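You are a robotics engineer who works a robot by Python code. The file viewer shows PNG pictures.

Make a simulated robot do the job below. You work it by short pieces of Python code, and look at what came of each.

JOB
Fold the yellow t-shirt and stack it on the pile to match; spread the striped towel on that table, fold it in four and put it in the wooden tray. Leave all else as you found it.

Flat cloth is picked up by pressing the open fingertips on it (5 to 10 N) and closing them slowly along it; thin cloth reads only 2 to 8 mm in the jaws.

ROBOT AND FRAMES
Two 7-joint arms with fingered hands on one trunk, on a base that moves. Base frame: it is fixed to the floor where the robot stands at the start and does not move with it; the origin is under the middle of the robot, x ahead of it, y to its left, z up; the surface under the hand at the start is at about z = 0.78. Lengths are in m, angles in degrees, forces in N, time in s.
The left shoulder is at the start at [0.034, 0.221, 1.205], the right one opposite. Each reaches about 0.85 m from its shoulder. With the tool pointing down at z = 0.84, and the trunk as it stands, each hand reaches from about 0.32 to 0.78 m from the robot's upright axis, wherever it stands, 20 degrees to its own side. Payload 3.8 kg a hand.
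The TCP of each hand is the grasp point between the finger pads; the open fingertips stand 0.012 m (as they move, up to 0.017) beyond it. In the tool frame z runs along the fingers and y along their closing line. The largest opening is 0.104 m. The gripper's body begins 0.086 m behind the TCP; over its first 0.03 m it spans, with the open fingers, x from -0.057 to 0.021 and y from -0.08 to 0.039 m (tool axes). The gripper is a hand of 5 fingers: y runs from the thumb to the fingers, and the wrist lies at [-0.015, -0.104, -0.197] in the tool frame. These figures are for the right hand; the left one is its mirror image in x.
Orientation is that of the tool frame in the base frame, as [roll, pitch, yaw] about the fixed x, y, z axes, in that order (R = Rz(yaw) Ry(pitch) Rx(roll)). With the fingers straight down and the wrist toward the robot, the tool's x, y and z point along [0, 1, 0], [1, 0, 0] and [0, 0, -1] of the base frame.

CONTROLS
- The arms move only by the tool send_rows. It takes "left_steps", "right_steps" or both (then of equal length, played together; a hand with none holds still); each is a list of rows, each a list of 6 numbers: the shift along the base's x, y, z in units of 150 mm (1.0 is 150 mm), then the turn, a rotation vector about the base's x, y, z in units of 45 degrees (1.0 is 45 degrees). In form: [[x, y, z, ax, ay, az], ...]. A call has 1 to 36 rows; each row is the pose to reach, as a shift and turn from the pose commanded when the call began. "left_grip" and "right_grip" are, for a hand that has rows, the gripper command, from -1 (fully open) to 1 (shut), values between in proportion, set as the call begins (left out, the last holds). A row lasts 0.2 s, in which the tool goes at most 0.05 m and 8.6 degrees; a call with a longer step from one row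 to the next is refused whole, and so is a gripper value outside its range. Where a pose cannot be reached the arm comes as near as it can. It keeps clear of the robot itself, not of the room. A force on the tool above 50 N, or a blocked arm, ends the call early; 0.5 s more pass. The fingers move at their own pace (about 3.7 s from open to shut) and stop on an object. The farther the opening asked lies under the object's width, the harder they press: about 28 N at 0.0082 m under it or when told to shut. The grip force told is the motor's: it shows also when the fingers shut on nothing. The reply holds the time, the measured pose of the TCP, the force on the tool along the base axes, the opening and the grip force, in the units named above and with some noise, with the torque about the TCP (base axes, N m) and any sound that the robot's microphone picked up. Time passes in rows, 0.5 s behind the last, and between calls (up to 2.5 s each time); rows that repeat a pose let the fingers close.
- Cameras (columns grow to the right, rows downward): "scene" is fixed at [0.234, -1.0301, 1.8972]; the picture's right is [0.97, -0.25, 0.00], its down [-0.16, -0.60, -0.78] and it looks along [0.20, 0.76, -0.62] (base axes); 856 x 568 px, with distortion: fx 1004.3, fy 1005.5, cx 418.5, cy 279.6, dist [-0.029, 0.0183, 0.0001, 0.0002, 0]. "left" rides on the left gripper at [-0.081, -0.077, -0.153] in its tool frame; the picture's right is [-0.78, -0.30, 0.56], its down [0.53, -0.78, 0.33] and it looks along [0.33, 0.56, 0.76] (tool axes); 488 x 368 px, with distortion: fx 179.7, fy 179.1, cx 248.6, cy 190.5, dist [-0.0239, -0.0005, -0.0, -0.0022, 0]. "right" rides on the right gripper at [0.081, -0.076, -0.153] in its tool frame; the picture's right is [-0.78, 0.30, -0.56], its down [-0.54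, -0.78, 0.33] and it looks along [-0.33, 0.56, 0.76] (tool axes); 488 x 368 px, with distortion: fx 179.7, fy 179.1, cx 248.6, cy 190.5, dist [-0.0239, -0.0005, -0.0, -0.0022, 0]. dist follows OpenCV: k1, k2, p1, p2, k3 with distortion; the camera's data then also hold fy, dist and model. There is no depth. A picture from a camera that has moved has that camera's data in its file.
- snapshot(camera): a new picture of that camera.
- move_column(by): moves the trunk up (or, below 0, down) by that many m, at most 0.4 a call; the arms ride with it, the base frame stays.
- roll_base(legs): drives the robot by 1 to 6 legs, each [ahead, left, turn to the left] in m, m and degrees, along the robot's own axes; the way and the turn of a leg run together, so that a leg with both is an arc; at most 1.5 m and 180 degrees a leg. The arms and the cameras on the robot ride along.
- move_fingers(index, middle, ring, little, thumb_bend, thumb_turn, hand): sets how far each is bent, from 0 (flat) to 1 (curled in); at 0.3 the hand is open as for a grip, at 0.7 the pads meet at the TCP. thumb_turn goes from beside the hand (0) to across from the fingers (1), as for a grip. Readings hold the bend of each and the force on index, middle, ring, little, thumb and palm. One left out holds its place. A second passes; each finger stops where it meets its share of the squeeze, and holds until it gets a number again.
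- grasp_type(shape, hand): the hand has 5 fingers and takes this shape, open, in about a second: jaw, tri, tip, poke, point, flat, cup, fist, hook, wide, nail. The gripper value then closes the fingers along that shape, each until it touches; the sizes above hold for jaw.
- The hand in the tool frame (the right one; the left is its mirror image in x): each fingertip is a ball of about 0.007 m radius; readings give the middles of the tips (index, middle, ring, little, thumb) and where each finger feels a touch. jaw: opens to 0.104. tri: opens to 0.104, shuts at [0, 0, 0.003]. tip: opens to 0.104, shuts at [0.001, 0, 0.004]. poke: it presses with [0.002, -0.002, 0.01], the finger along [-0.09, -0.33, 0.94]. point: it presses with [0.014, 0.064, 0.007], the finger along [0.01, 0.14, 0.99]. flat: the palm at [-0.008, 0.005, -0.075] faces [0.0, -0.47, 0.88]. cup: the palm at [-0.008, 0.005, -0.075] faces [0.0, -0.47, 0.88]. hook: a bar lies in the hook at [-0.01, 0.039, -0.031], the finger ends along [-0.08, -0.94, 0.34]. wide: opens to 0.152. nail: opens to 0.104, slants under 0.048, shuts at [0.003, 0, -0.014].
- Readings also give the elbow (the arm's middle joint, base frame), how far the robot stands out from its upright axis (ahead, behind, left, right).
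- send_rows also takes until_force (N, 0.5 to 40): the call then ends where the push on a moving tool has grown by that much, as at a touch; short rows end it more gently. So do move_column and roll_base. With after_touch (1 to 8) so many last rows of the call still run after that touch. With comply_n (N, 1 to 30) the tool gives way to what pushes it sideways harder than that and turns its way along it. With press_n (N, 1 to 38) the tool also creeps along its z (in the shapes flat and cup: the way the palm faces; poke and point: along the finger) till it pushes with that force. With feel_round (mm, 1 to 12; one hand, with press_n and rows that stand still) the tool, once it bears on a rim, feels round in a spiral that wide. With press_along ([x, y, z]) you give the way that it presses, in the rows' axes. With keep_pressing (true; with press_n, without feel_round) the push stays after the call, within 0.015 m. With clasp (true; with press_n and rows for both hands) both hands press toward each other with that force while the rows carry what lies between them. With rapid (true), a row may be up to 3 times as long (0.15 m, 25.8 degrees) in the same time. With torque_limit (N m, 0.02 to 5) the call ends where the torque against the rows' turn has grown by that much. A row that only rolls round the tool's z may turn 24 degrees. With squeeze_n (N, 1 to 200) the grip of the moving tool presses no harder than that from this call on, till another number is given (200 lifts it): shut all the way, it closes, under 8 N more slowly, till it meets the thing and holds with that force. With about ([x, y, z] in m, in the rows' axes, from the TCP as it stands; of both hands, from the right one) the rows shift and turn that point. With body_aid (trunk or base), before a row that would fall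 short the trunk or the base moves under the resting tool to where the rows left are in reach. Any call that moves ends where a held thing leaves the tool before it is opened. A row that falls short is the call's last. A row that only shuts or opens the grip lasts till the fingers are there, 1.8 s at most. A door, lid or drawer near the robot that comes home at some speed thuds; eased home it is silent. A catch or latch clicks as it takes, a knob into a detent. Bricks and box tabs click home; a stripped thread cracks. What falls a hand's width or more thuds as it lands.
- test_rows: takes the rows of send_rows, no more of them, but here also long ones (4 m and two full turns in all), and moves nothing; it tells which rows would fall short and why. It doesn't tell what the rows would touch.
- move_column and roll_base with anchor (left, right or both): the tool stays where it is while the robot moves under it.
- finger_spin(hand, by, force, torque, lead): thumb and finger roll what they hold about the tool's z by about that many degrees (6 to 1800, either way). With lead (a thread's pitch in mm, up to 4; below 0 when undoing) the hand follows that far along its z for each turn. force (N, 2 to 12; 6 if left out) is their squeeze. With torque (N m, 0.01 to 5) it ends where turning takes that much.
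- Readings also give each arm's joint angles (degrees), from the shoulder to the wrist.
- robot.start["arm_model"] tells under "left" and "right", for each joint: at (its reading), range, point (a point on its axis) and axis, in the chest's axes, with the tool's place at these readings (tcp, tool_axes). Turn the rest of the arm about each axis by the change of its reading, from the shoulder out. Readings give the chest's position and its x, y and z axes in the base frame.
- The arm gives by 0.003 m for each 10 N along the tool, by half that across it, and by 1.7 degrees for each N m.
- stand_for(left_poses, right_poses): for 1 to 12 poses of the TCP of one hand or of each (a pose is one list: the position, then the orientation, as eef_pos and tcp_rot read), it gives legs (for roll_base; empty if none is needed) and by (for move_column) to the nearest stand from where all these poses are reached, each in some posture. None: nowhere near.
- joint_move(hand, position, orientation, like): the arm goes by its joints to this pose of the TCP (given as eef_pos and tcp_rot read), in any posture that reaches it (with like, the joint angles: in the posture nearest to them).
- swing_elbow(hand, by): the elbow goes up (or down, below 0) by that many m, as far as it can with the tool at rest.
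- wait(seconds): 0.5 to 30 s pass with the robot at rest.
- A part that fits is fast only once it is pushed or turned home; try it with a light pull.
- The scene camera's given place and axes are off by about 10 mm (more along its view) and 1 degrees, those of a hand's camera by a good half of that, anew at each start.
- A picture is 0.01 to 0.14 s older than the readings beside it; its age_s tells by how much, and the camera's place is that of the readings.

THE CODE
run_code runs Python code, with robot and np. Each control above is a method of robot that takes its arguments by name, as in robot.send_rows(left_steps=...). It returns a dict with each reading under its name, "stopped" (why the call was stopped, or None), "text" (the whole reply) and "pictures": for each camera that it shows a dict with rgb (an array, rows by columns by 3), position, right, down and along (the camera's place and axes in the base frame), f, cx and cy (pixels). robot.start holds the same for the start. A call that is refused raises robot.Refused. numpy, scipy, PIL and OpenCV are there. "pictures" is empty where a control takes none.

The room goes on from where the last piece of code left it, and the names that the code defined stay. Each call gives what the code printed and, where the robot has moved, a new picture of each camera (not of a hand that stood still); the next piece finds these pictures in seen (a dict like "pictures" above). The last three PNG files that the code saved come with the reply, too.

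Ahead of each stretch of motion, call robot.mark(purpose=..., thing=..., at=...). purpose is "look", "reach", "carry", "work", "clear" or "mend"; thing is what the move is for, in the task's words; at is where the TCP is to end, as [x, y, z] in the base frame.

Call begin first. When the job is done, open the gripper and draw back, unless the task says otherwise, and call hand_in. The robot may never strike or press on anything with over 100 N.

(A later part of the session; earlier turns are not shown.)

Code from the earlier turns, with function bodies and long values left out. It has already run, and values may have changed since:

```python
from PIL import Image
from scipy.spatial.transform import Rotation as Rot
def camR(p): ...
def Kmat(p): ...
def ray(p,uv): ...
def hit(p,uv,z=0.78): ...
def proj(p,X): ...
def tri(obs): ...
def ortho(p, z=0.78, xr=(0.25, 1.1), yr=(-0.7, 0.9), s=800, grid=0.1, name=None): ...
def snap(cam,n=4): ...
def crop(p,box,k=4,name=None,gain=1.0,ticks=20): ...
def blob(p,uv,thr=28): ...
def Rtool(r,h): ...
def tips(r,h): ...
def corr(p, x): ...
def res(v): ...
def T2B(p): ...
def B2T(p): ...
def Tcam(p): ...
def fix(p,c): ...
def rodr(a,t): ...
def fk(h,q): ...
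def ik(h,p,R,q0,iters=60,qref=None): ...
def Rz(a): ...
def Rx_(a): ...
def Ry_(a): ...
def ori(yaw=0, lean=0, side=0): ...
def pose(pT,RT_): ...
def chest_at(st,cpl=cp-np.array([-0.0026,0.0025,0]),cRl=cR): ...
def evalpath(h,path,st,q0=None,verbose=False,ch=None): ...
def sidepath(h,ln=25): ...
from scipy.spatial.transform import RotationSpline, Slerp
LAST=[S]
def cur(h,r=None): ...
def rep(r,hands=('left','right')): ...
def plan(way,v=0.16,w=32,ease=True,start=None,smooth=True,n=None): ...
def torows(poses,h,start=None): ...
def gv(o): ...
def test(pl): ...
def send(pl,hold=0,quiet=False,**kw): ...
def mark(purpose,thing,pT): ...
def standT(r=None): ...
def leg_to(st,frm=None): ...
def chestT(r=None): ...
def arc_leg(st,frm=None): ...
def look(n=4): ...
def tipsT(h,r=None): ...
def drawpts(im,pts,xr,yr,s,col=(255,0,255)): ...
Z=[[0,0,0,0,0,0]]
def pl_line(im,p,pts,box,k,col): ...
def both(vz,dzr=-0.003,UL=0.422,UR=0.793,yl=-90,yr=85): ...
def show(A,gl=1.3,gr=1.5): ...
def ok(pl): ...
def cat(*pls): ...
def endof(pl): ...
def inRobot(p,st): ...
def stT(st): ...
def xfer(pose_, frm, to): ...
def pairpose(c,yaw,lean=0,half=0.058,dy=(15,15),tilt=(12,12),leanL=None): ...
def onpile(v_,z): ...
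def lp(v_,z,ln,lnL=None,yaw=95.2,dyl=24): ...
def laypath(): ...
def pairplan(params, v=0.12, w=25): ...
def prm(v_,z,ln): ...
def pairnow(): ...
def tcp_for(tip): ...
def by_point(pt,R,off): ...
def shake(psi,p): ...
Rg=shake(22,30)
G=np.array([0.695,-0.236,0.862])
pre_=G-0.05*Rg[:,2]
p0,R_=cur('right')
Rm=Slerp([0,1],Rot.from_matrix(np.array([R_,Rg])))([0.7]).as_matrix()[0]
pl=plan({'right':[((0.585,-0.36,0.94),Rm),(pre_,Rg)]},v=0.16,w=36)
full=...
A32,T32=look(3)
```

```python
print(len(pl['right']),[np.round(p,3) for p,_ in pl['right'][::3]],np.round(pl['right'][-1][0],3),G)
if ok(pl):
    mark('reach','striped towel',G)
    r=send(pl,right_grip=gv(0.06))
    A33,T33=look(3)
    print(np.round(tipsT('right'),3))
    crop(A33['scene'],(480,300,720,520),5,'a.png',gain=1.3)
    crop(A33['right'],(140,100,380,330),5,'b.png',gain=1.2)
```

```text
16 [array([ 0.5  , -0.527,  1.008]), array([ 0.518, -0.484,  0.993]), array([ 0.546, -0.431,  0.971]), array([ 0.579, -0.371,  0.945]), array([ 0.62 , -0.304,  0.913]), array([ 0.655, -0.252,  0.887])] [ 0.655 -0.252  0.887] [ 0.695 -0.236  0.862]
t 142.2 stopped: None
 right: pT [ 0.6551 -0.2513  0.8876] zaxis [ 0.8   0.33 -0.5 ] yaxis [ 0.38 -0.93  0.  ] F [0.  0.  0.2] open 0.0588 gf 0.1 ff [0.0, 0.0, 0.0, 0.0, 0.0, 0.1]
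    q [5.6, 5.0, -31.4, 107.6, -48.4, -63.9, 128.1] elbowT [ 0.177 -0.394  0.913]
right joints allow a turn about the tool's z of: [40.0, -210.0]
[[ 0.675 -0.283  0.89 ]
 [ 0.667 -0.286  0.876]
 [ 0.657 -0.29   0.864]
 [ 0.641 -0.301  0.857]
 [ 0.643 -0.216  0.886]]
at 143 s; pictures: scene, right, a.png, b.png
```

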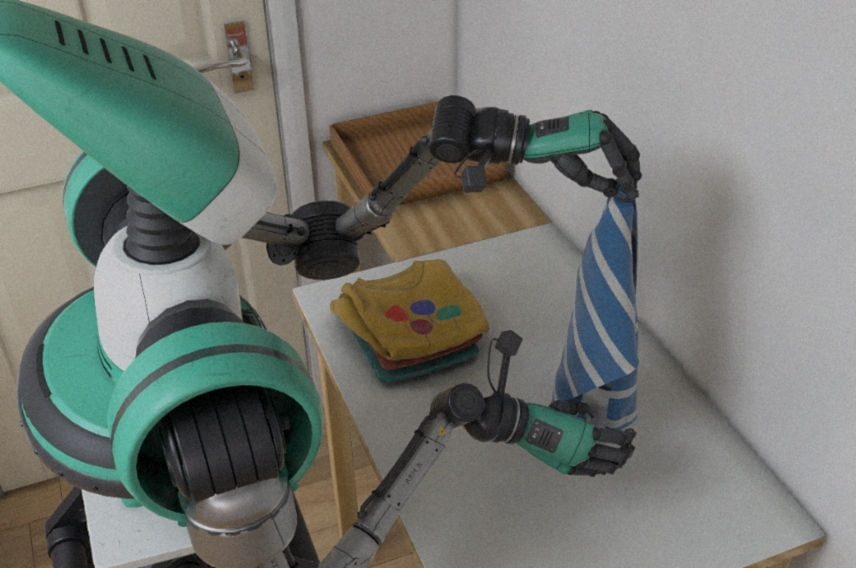

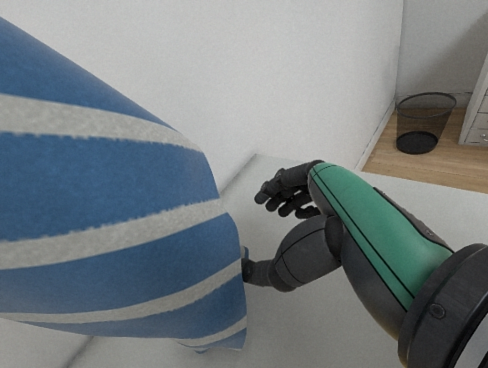

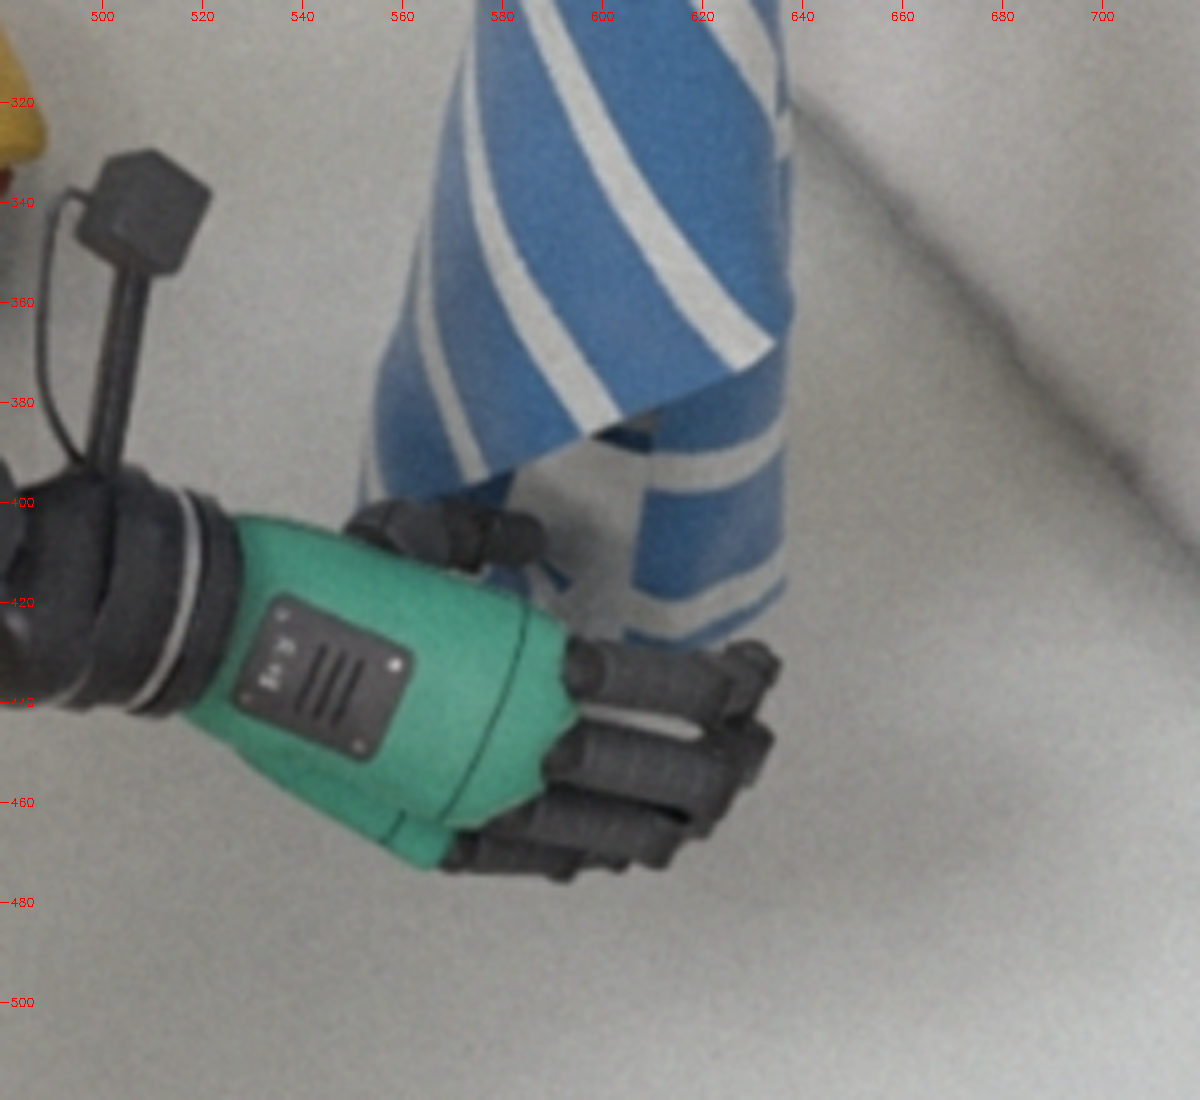

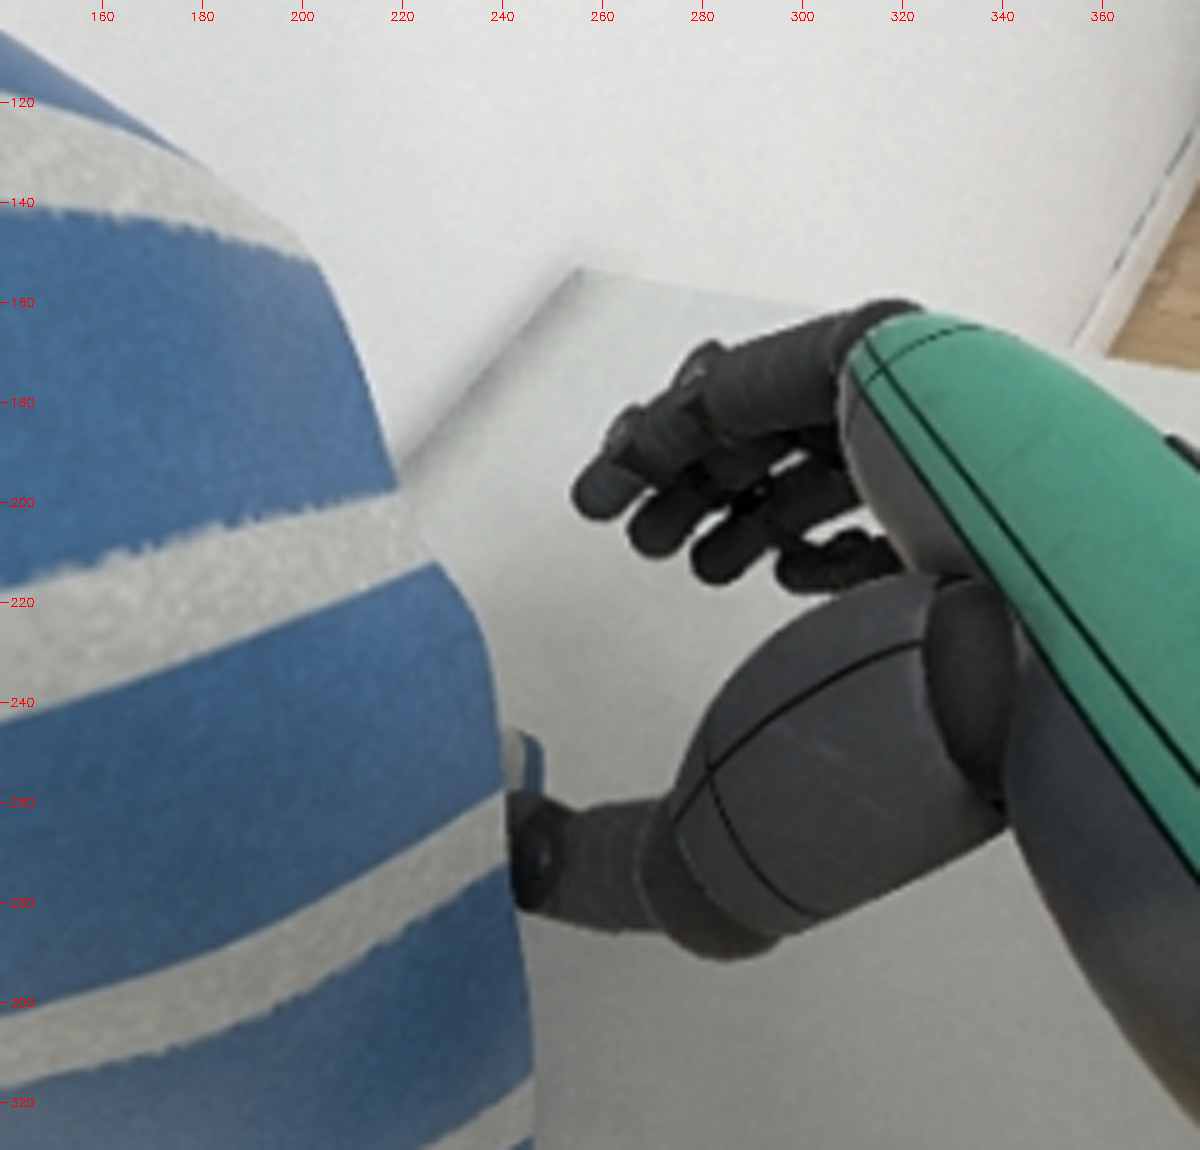

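```python
pts=np.array([[0.677,-0.232,0.845],[0.689,-0.243,0.845],[0.739,-0.22,0.845],G,G+0.037*Rg[:,1],G-0.037*Rg[:,1]])
print(proj(T33['right'],pts)); print(proj(T33['scene'],pts)); print(np.round(pts,3))
print(tri([(T32['right'],(146,99.5)),(T32['scene'],(606,430))]))
print(tri([(T32['right'],(154,101.5)),(T32['scene'],(616,432))]))
crop(A32['scene'],(540,360,660,450),8,'a.png',gain=1.3,ticks=10)
```

```text
[[246.7224 251.7294]
 [245.4908 240.126 ]
 [212.1859 237.64  ]
 [233.1679 236.4755]
 [242.5315 211.5974]
 [221.9305 266.2626]]
[[605.6515 429.2875]
 [617.0793 432.1781]
 [639.286  411.1727]
 [619.5302 419.1922]
 [641.0501 433.118 ]
 [598.6323 405.6685]]
[[ 0.677 -0.232  0.845]
 [ 0.689 -0.243  0.845]
 [ 0.739 -0.22   0.845]
 [ 0.695 -0.236  0.862]
 [ 0.709 -0.27   0.862]
 [ 0.681 -0.202  0.862]]
(array([ 0.6767, -0.233 ,  0.8453]), array([0.0006, 0.0006]))
(array([ 0.6848, -0.2458,  0.8504]), array([0.0005, 0.0005]))
at 143 s; pictures: a.png
```

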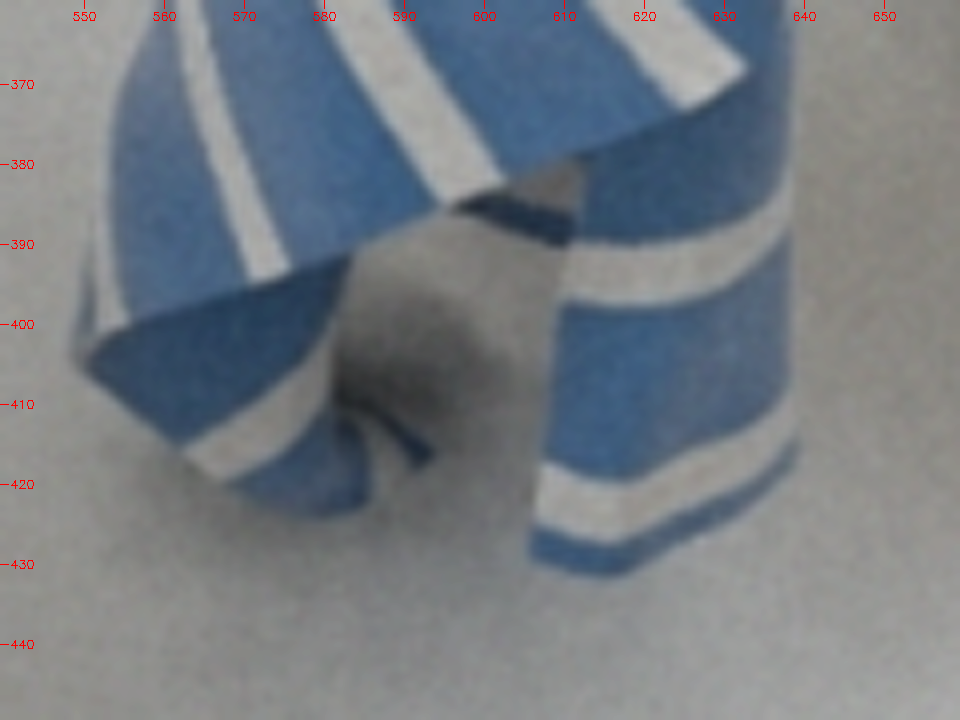

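```python
G=np.array([0.695,-0.238,0.866])
pl=plan({'right':[(G,Rg)]},v=0.07)
if ok(pl):
    mark('reach','striped towel',G)
    r=send(pl,quiet=True)
    r=rep(robot.send_rows(right_steps=Z*4,right_grip=1),('right',))
    A34,T34=look(3)
    crop(A34['scene'],(480,300,720,520),5,'a.png',gain=1.3)
    crop(A34['right'],(140,100,380,330),5,'b.png',gain=1.2)
```

```text
t 147.7 stopped: None
 right: pT [ 0.695  -0.2391  0.8659] zaxis [ 0.8   0.33 -0.5 ] yaxis [ 0.38 -0.93  0.  ] F [-0.2  0.2  0.6] open 0.0 gf 28.4 ff [0.0, 0.0, 0.1, 0.0, 0.1, 0.1]
    q [17.8, 9.7, -39.3, 95.7, -43.3, -66.5, 138.2] elbowT [ 0.234 -0.416  0.926]
right joints allow a turn about the tool's z of: [60.0, -210.0]
at 148 s; pictures: scene, right, a.png, b.png
```

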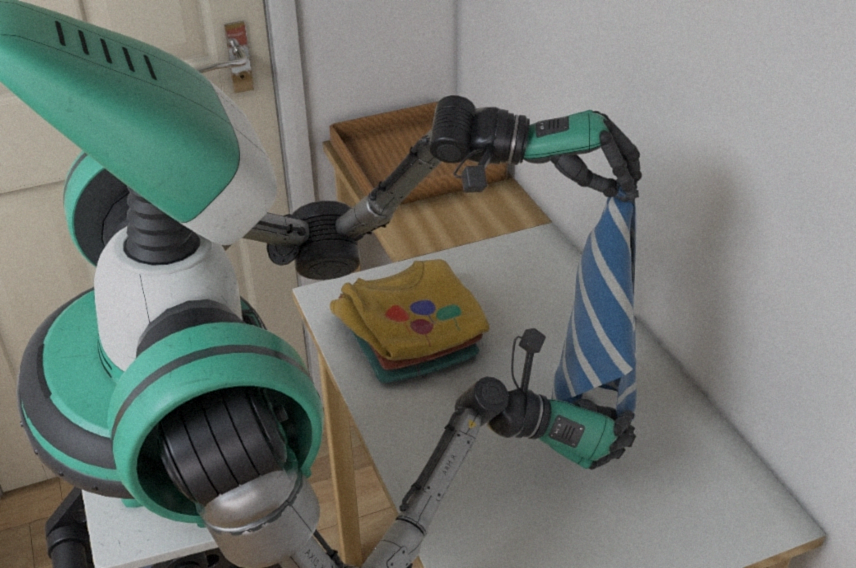

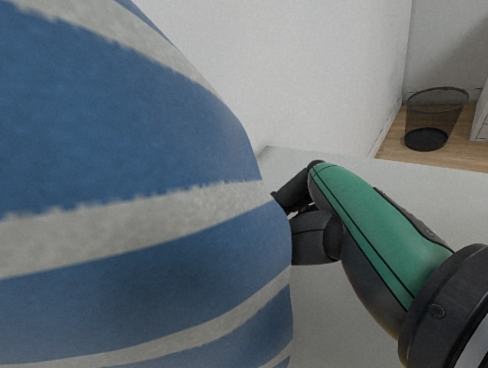

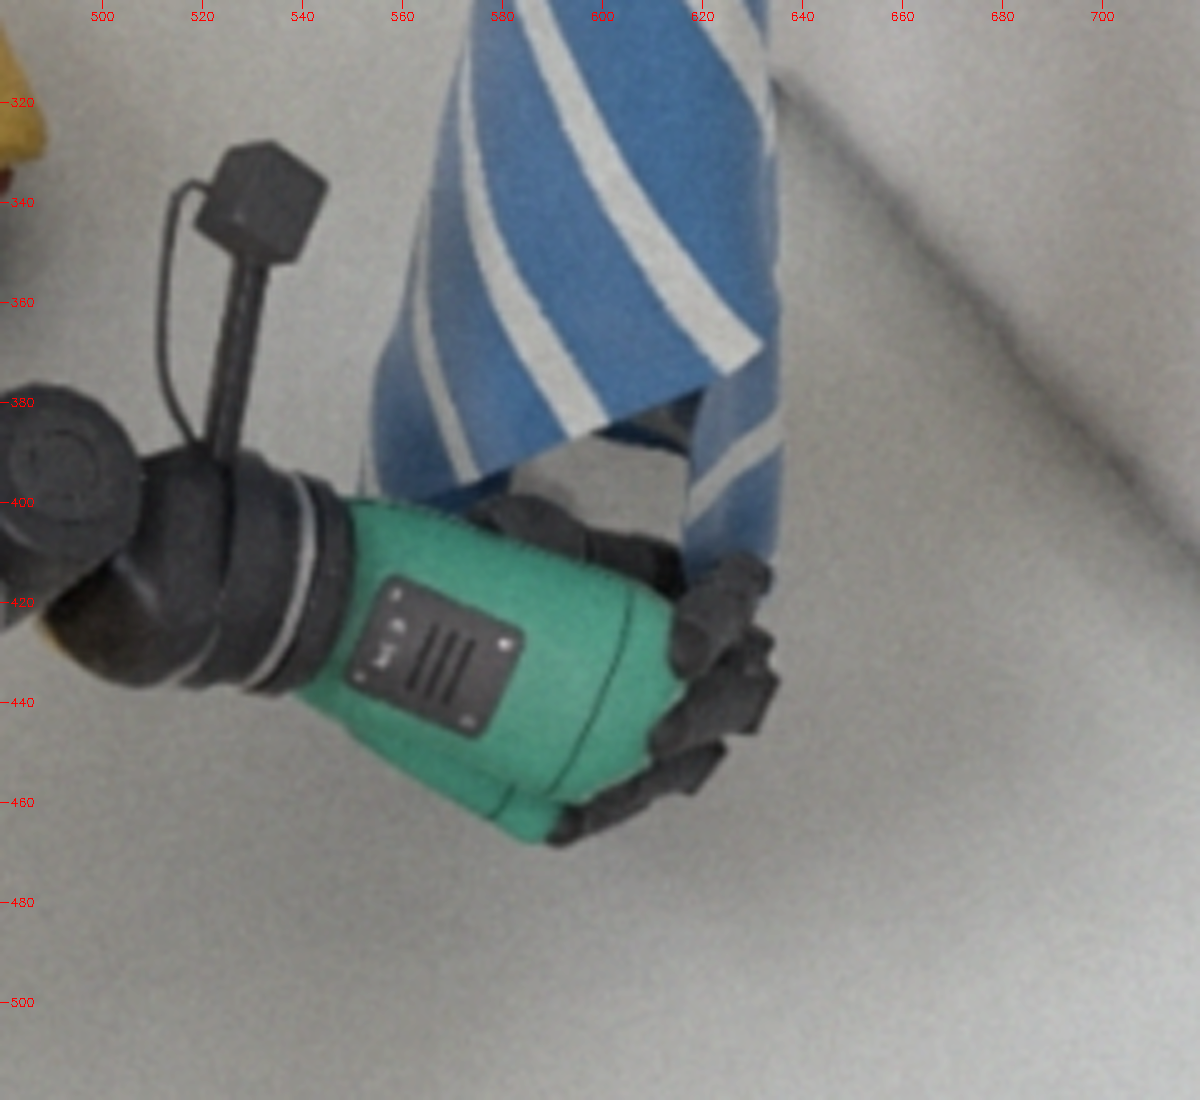

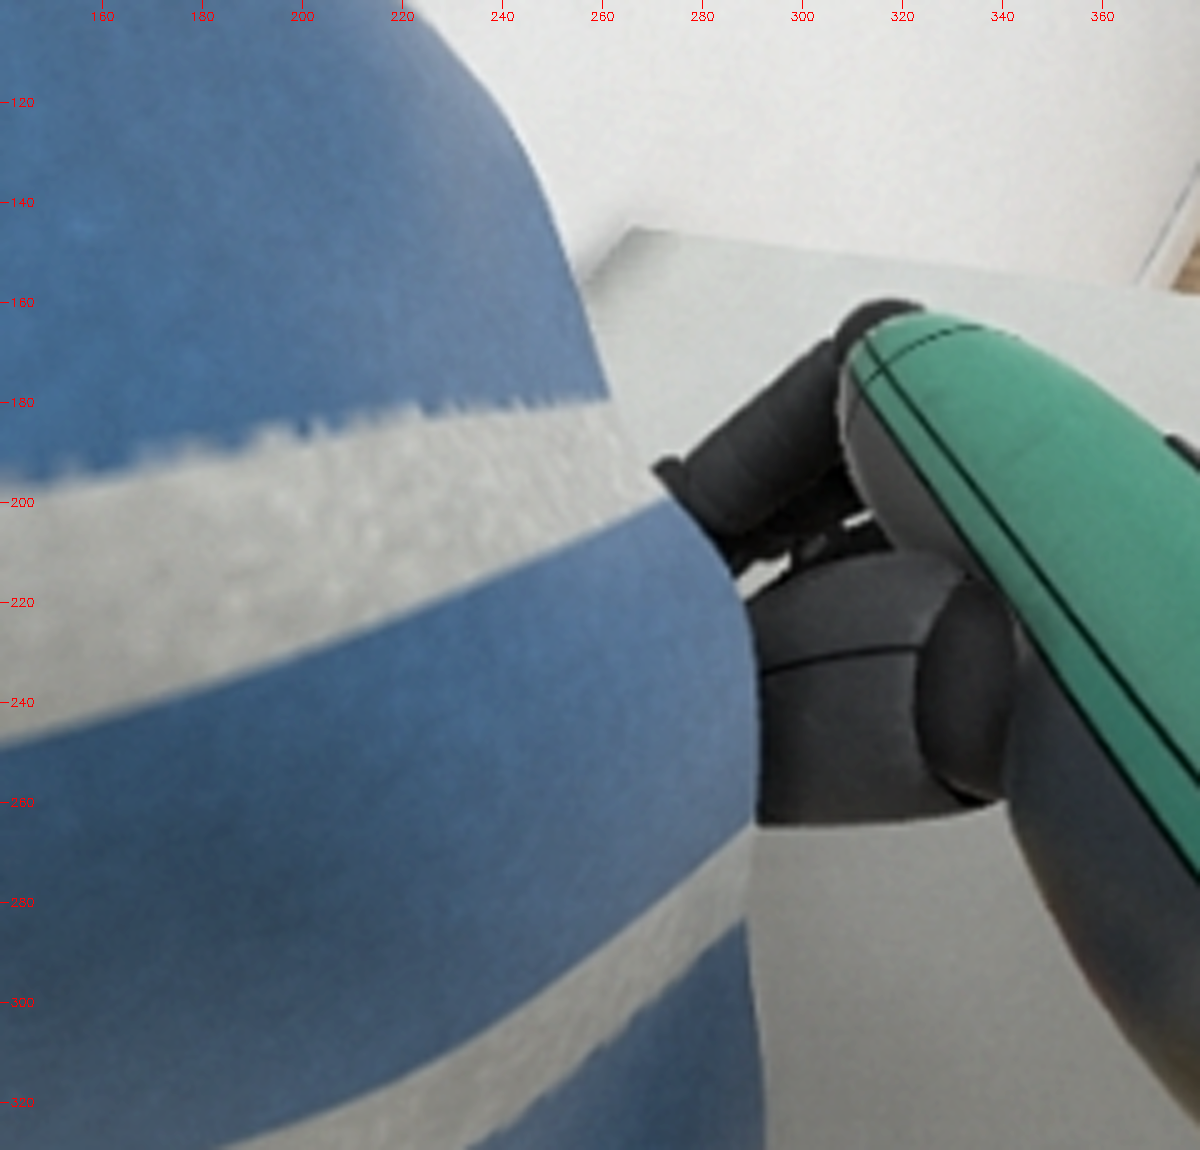

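```python
def rs(Ra,Rb,f): return Slerp([0,1],Rot.from_matrix(np.array([Ra,Rb])))([f]).as_matrix()[0]
RL0=cur('left')[1];RR0=cur('right')[1];RL1=ori(-3,35);RR1=ori(3,35)
way={'left':[((0.70,-0.155,1.215),rs(RL0,RL1,.3)),((0.715,-0.10,1.185),rs(RL0,RL1,.7)),((0.725,-0.065,1.125),RL1)],
     'right':[((0.715,-0.34,0.935),rs(RR0,RR1,.3)),((0.725,-0.41,1.035),rs(RR0,RR1,.7)),((0.725,-0.42,1.125),RR1)]}
pl=plan(way,v=0.13,w=30)
print(len(pl['left']),np.round([np.linalg.norm(a[0]-b[0]) for a,b in zip(pl['left'],pl['right'])],3))
if ok(pl):
    mark('work','striped towel',(0.725,-0.42,1.125))
    r=send(pl,hold=2)
    A35,T35=look(3)
    show(A35)
    crop(A35['scene'],(480,120,856,520),3,'a.png',gain=1.3)
```

```text
17 [0.35  0.345 0.341 0.338 0.336 0.336 0.336 0.338 0.34  0.342 0.344 0.344 0.344 0.345 0.349 0.353 0.355]
t 151.7 stopped: None
 left: pT [ 0.7246 -0.0688  1.1258] zaxis [ 0.57 -0.03 -0.82] yaxis [ 0.82 -0.04  0.57] F [ -0.2 -10.5   0.1] open 0.0 gf 28.0 ff [0.0, 0.0, 0.0, 0.2, 0.0, 0.1]
    q [45.9, 17.4, -28.7, 113.0, 1.2, -76.3, 32.2] elbowT [0.353 0.131 1.008]
 right: pT [ 0.7242 -0.4157  1.1252] zaxis [ 0.57  0.03 -0.82] yaxis [0.82 0.04 0.58] F [ 0.3 10.3 -0.8] open 0.0 gf 28.5 ff [0.0, 0.0, 0.0, 0.0, 0.0, 0.0]
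    q [54.1, 61.6, -38.8, 115.0, 30.2, -54.3, 48.0] elbowT [ 0.28  -0.632  1.121]
left joints allow a turn about the tool's z of: [220.0, -100.0] |right joints allow a turn about the tool's z of: [80.0, -200.0]
at 153 s; pictures: scene, right, left, c1.png, a.png
```

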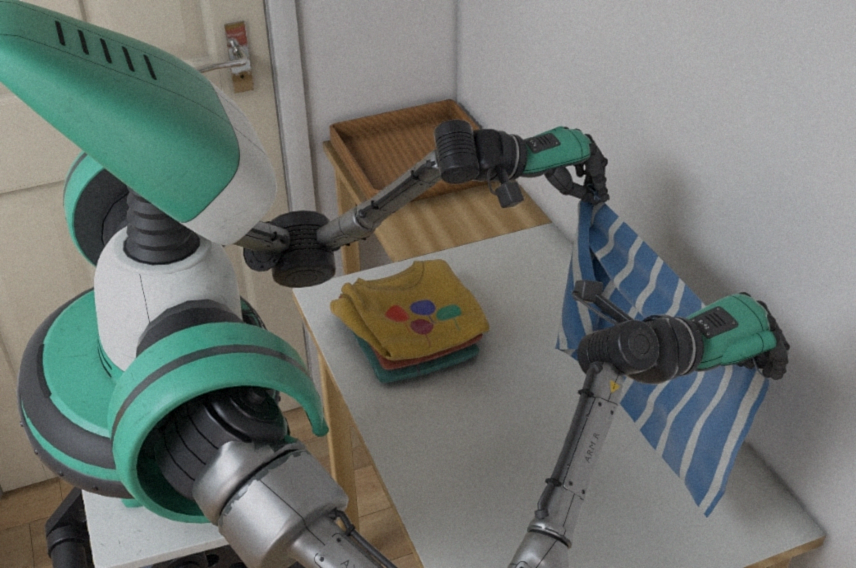

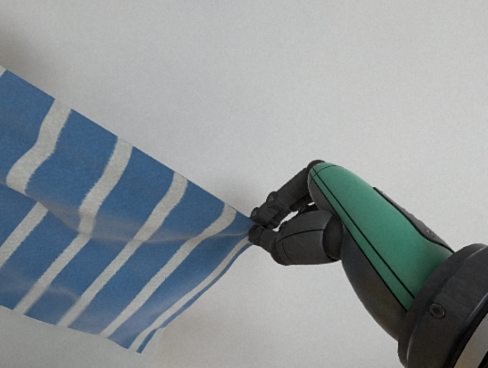

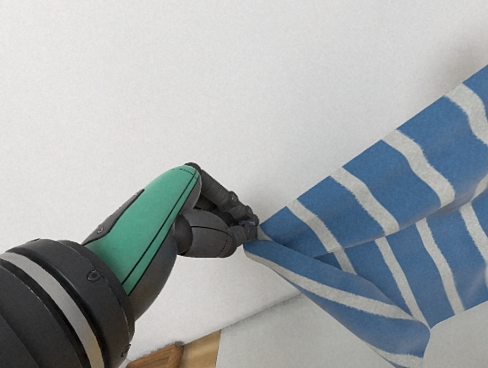

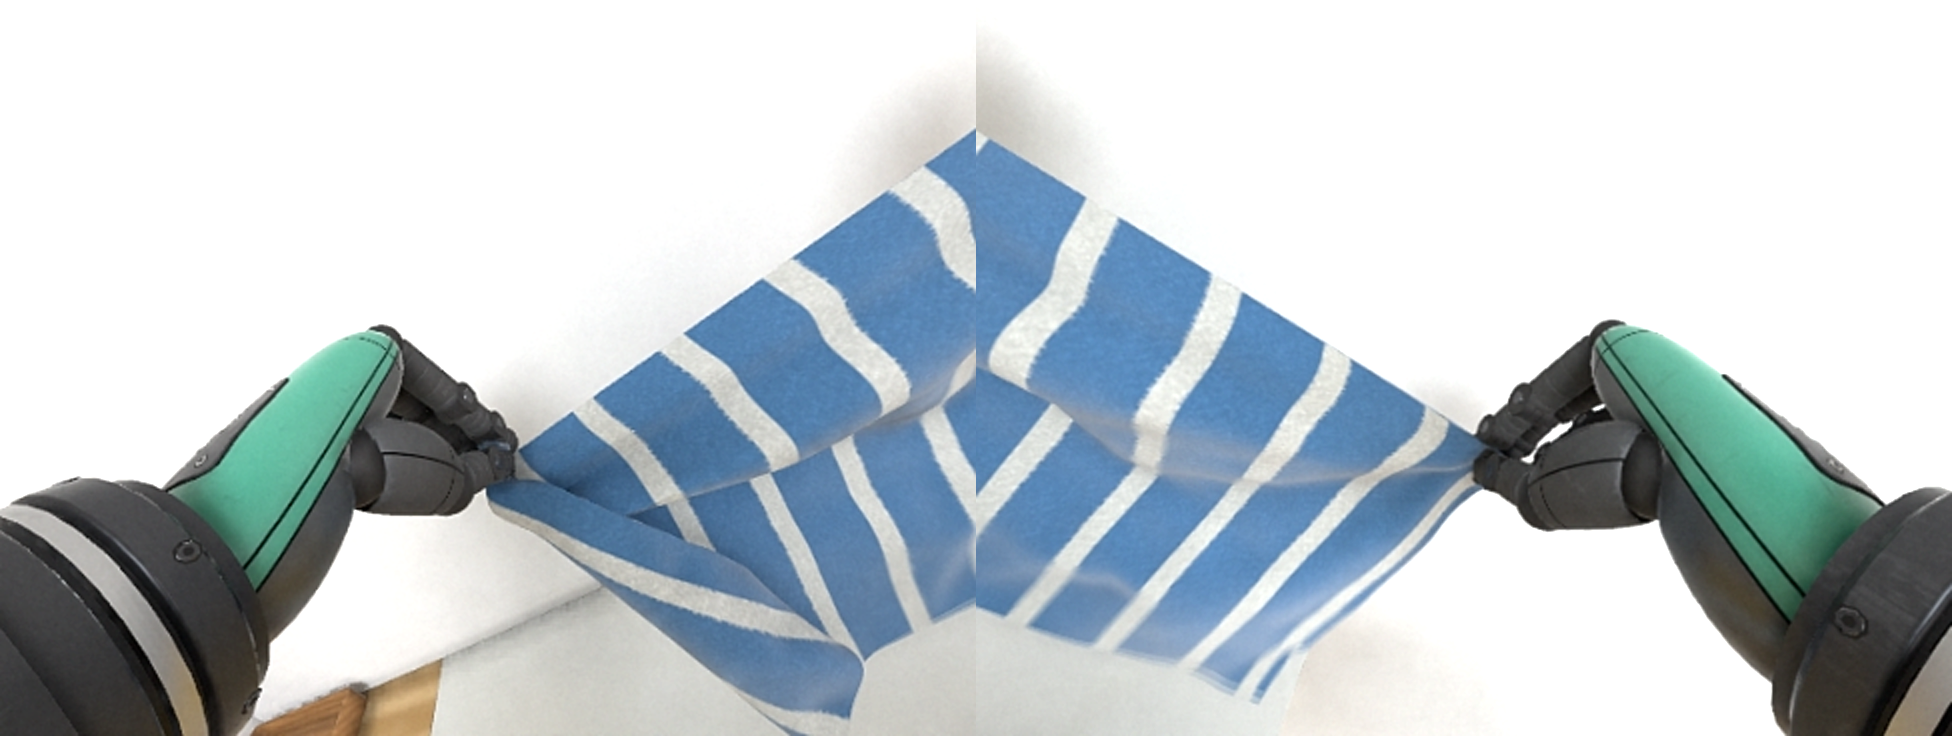

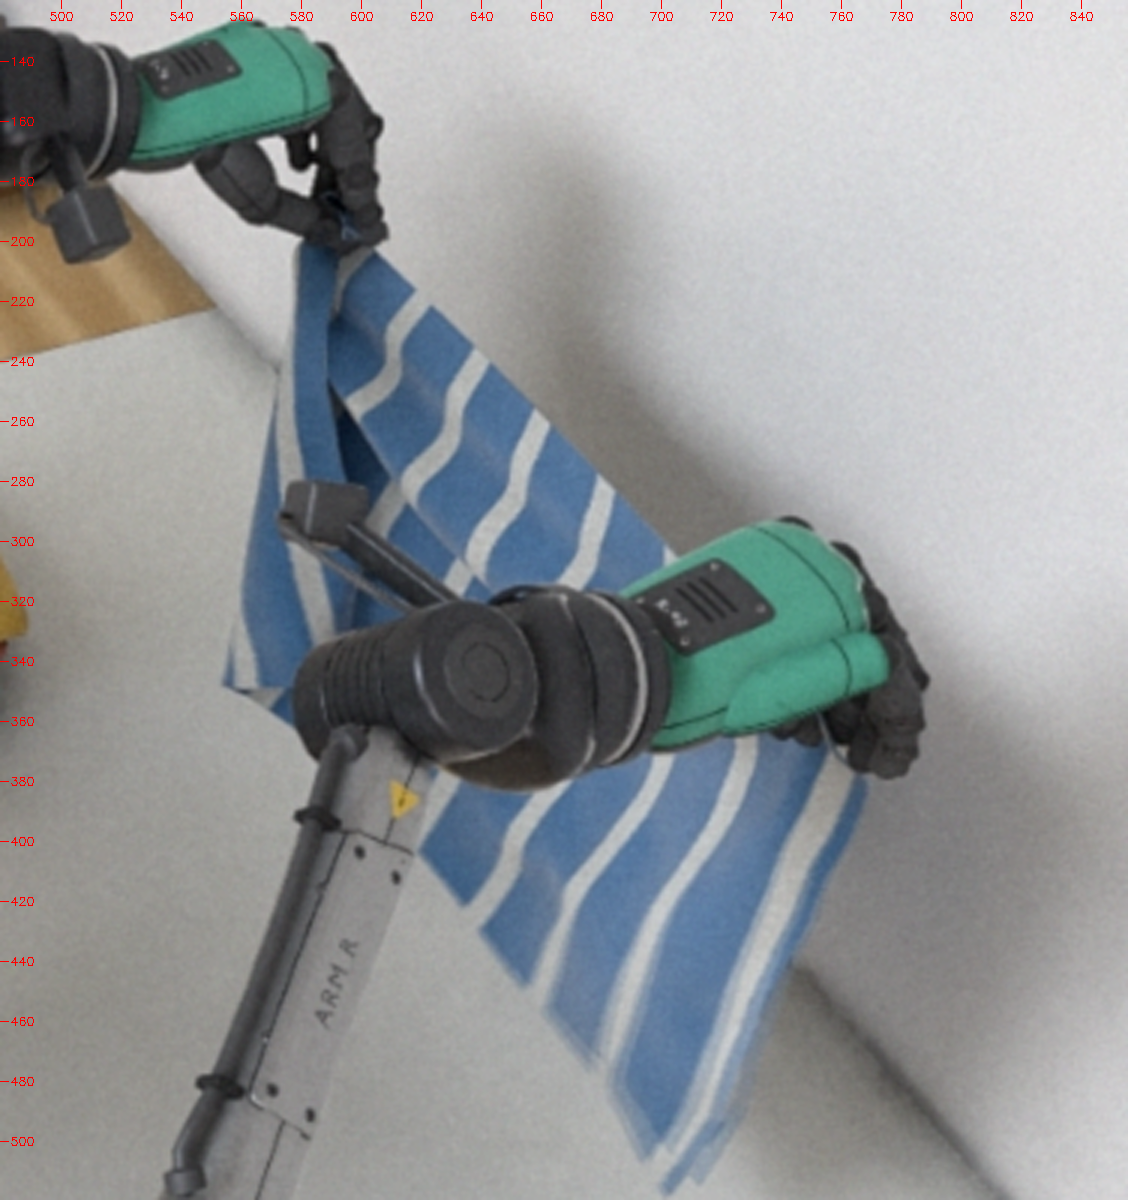

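```python
A36,T36=look(3)
crop(A36['left'],(200,170,488,368),5,'a.png',gain=1.2)
crop(A36['scene'],(530,170,680,420),5,'b.png',gain=1.4)
crop(A36['right'],(0,50,300,368),4,'c.png',gain=1.2)
print(LAST[0]['text'][:1500])
```

```text
time_s: 151.7
left_eef_pos: [0.7274, 0.0251, 1.1258]
left_tcp_rot: [145.0, 0.3, 94.4]
left_contact_force: [1.1, -10.4, 0.1]
left_mean force: [0.96, -10.48, -0.09]
left_torque: [-0.17, -0.06, 0.0]
left_opening: 0.0
left_grip_force: 28.0
left_shape: jaw
left_bend: [0.68, 0.71, 0.72, 0.72, 0.7, 1.0]
left_finger forces: [0.0, 0.0, 0.0, 0.2, 0.0, 0.1]
left_fingertips: [[-0.0072, 0.0032, 0.0046], [0.0127, 0.0012, 0.0049], [0.0289, 0.0005, 0.0004], [0.0436, 0.0018, -0.0123], [-0.0006, -0.0048, 0.0026]]
left_joint angles: [45.9, 17.4, -28.7, 113.0, 1.2, -76.3, 32.2]
left_elbow: [0.3328, 0.1749, 1.0082]
right_eef_pos: [0.7717, -0.319, 1.1252]
right_tcp_rot: [144.9, -0.2, 100.6]
right_contact_force: [-1.0, 10.3, -0.8]
right_mean force: [-1.08, 10.44, -0.77]
right_torque: [0.04, -0.02, -0.08]
right_opening: 0.0
right_grip_force: 28.5
right_shape: jaw
right_bend: [0.7, 0.71, 0.72, 0.72, 0.72, 1.0]
right_finger forces: [0.0, 0.0, 0.0, 0.0, 0.0, 0.0]
right_fingertips: [[0.0071, 0.0024, 0.0038], [-0.0108, 0.0014, 0.0043], [-0.0271, -0.0007, -0.0001], [-0.0428, 0.0022, -0.0121], [-0.0012, -0.0045, 0.0022]]
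right_joint angles: [54.1, 61.6, -38.8, 115.0, 30.2, -54.3, 48.0]
right_elbow: [0.3589, -0.5911, 1.1209]
left joints allow a turn about the tool's z of: [220.0, -100.0]
right joints allow a turn about the tool's z of: [80.0, -200.0]
trunk travel left (down, up): [-0.279, 0.177]
robot x, y, heading: [0.1294, -0.1465, 7.3]
stands out: [0.63, 0.36, 0.36, 0.55]
chest position: [0.1279, -0.1482
at 153 s; pictures: a.png, b.png, c.png
```

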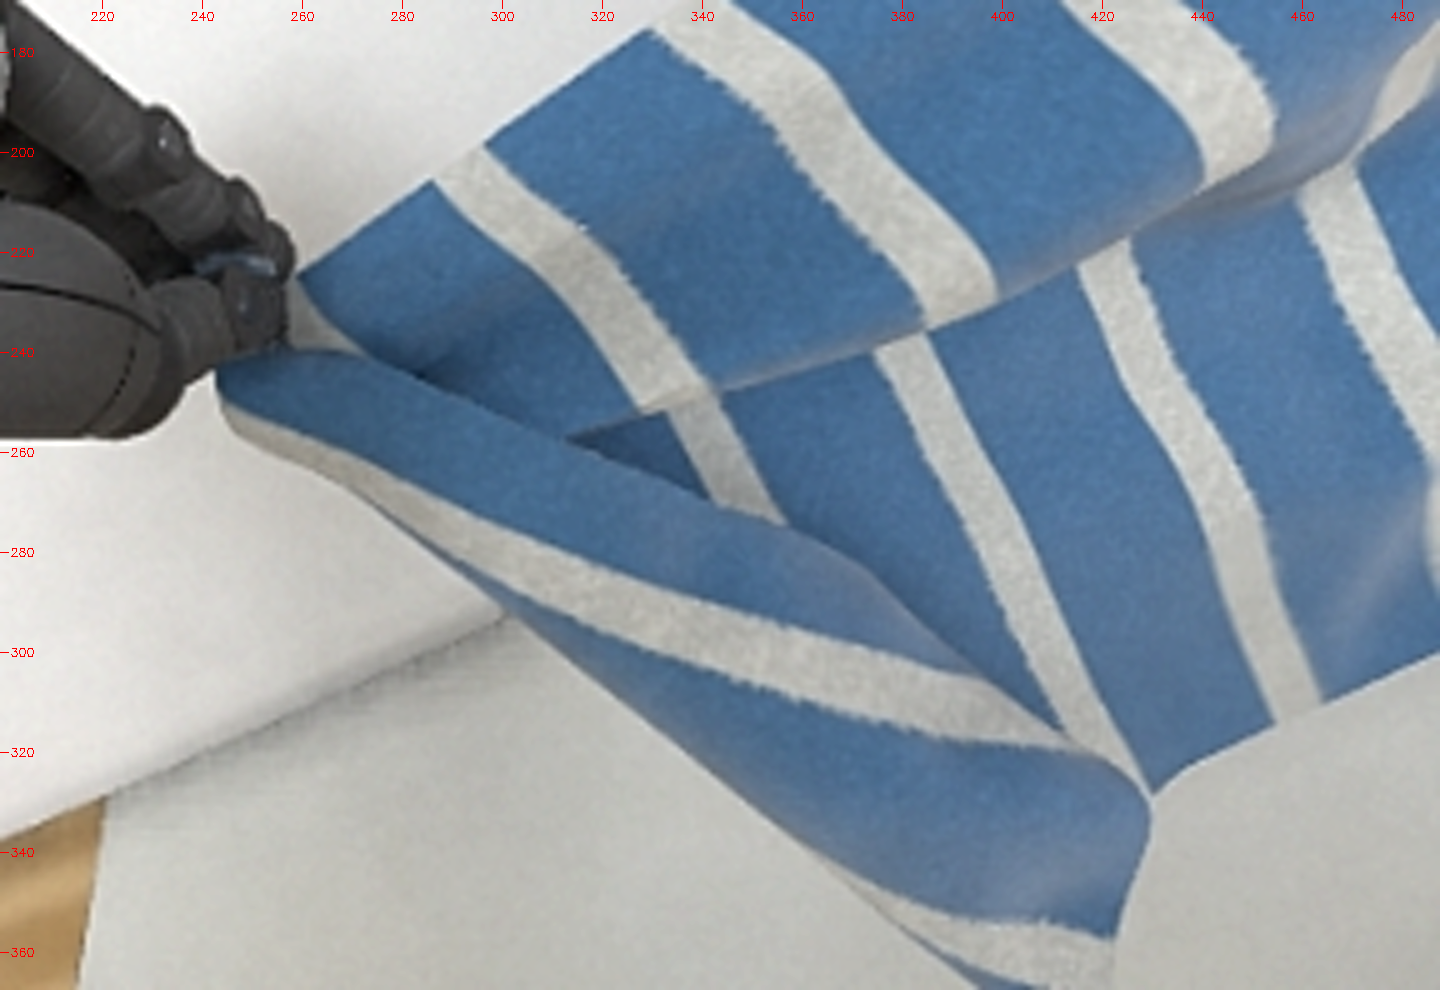

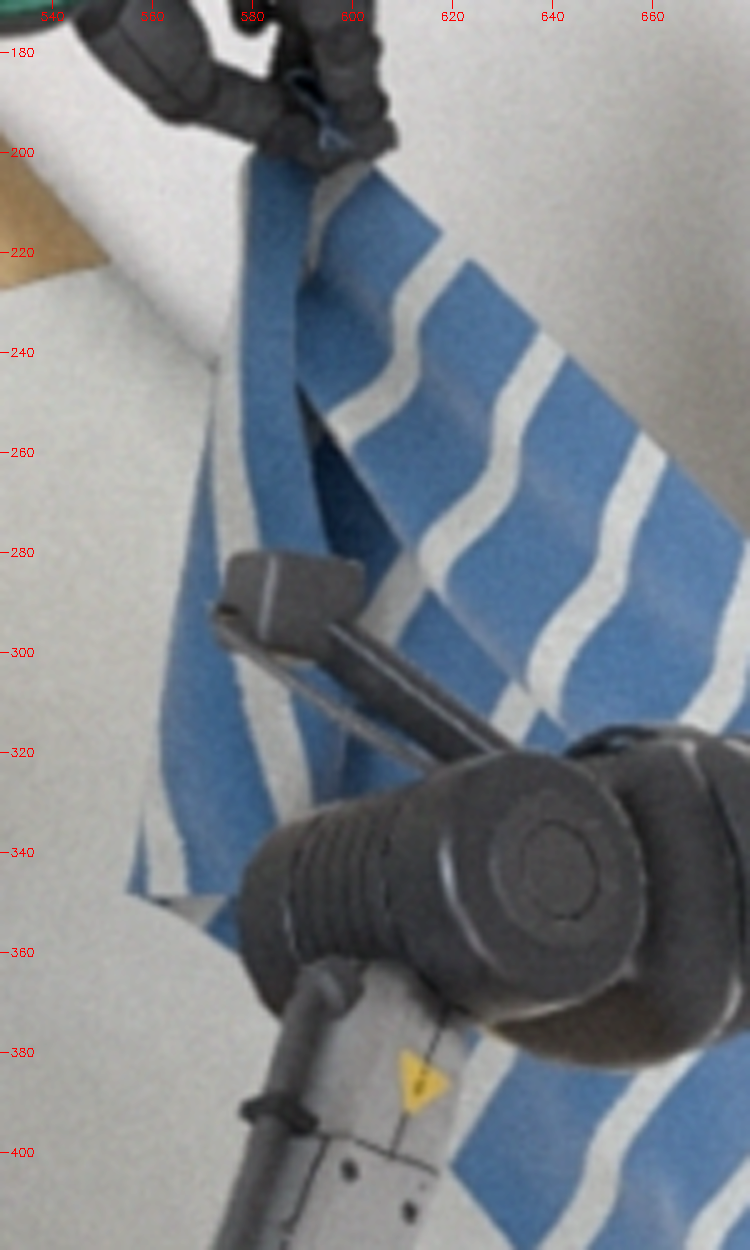

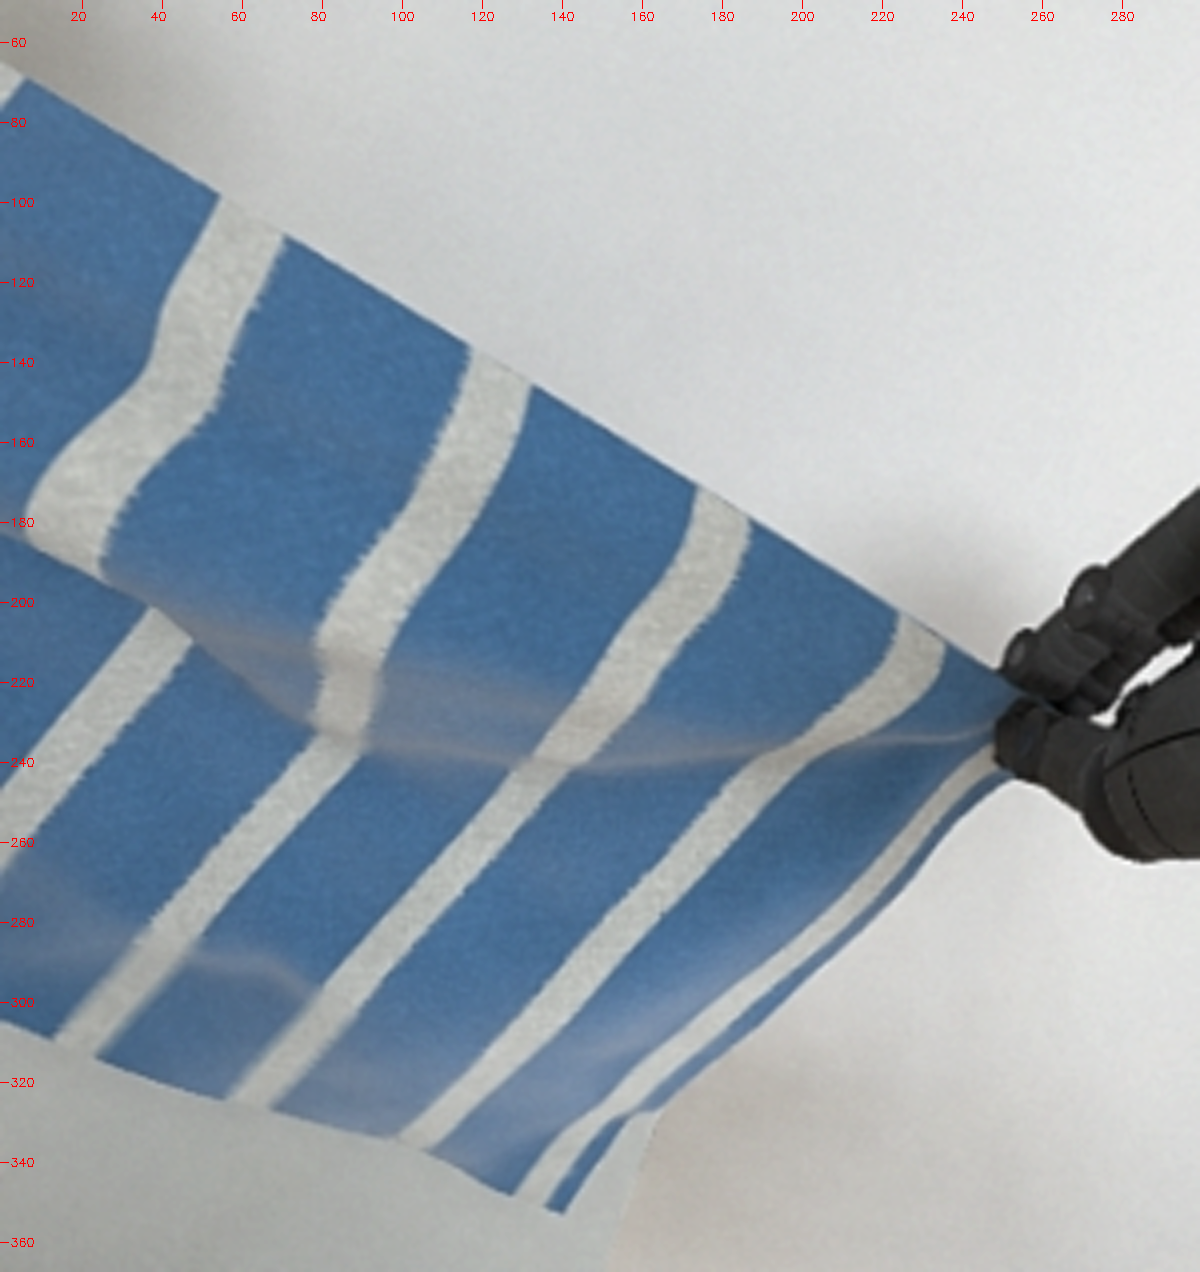

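```python
RL2=ori(-85,12)
way={'left':[((0.725,-0.083,1.125),rs(RL1,RL2,.2)),((0.73,-0.09,1.125),RL2)]}
pl=plan(way,v=0.1,w=36)
print(len(pl['left']))
if ok(pl):
    mark('work','striped towel',(0.73,-0.09,1.125))
    r=send(pl,hold=2)
    rep(r,('right',))
    A37,T37=look(3)
    crop(A37['scene'],(480,120,856,520),3,'a.png',gain=1.3)
    crop(A37['left'],(160,100,488,368),4,'b.png',gain=1.2)
```

```text
14
t 156.4 stopped: None
 left: pT [ 0.7304 -0.086   1.1247] zaxis [ 0.02 -0.21 -0.98] yaxis [ 0.09 -0.97  0.21] F [-0.4 -0.5 -0.7] open 0.0 gf 27.7 ff [0.0, 0.0, 0.0, 0.0, 0.1, 0.0]
    q [81.5, 12.4, -27.5, 47.7, 80.3, -96.0, -58.0] elbowT [0.435 0.107 1.164]
left joints allow a turn about the tool's z of: [10.0, -170.0]
t 156.4 stopped: None
 right: pT [ 0.7248 -0.4195  1.1249] zaxis [ 0.57  0.03 -0.82] yaxis [0.82 0.04 0.58] F [-0.2  0.3 -0.1] open 0.0 gf 28.0 ff [0.0, 0.0, 0.0, 0.1, 0.0, 0.0]
    q [53.9, 61.9, -38.6, 114.8, 30.2, -54.1, 48.0] elbowT [ 0.278 -0.633  1.121]
left joints allow a turn about the tool's z of: [10.0, -170.0]
at 158 s; pictures: scene, right, left, a.png, b.png
```

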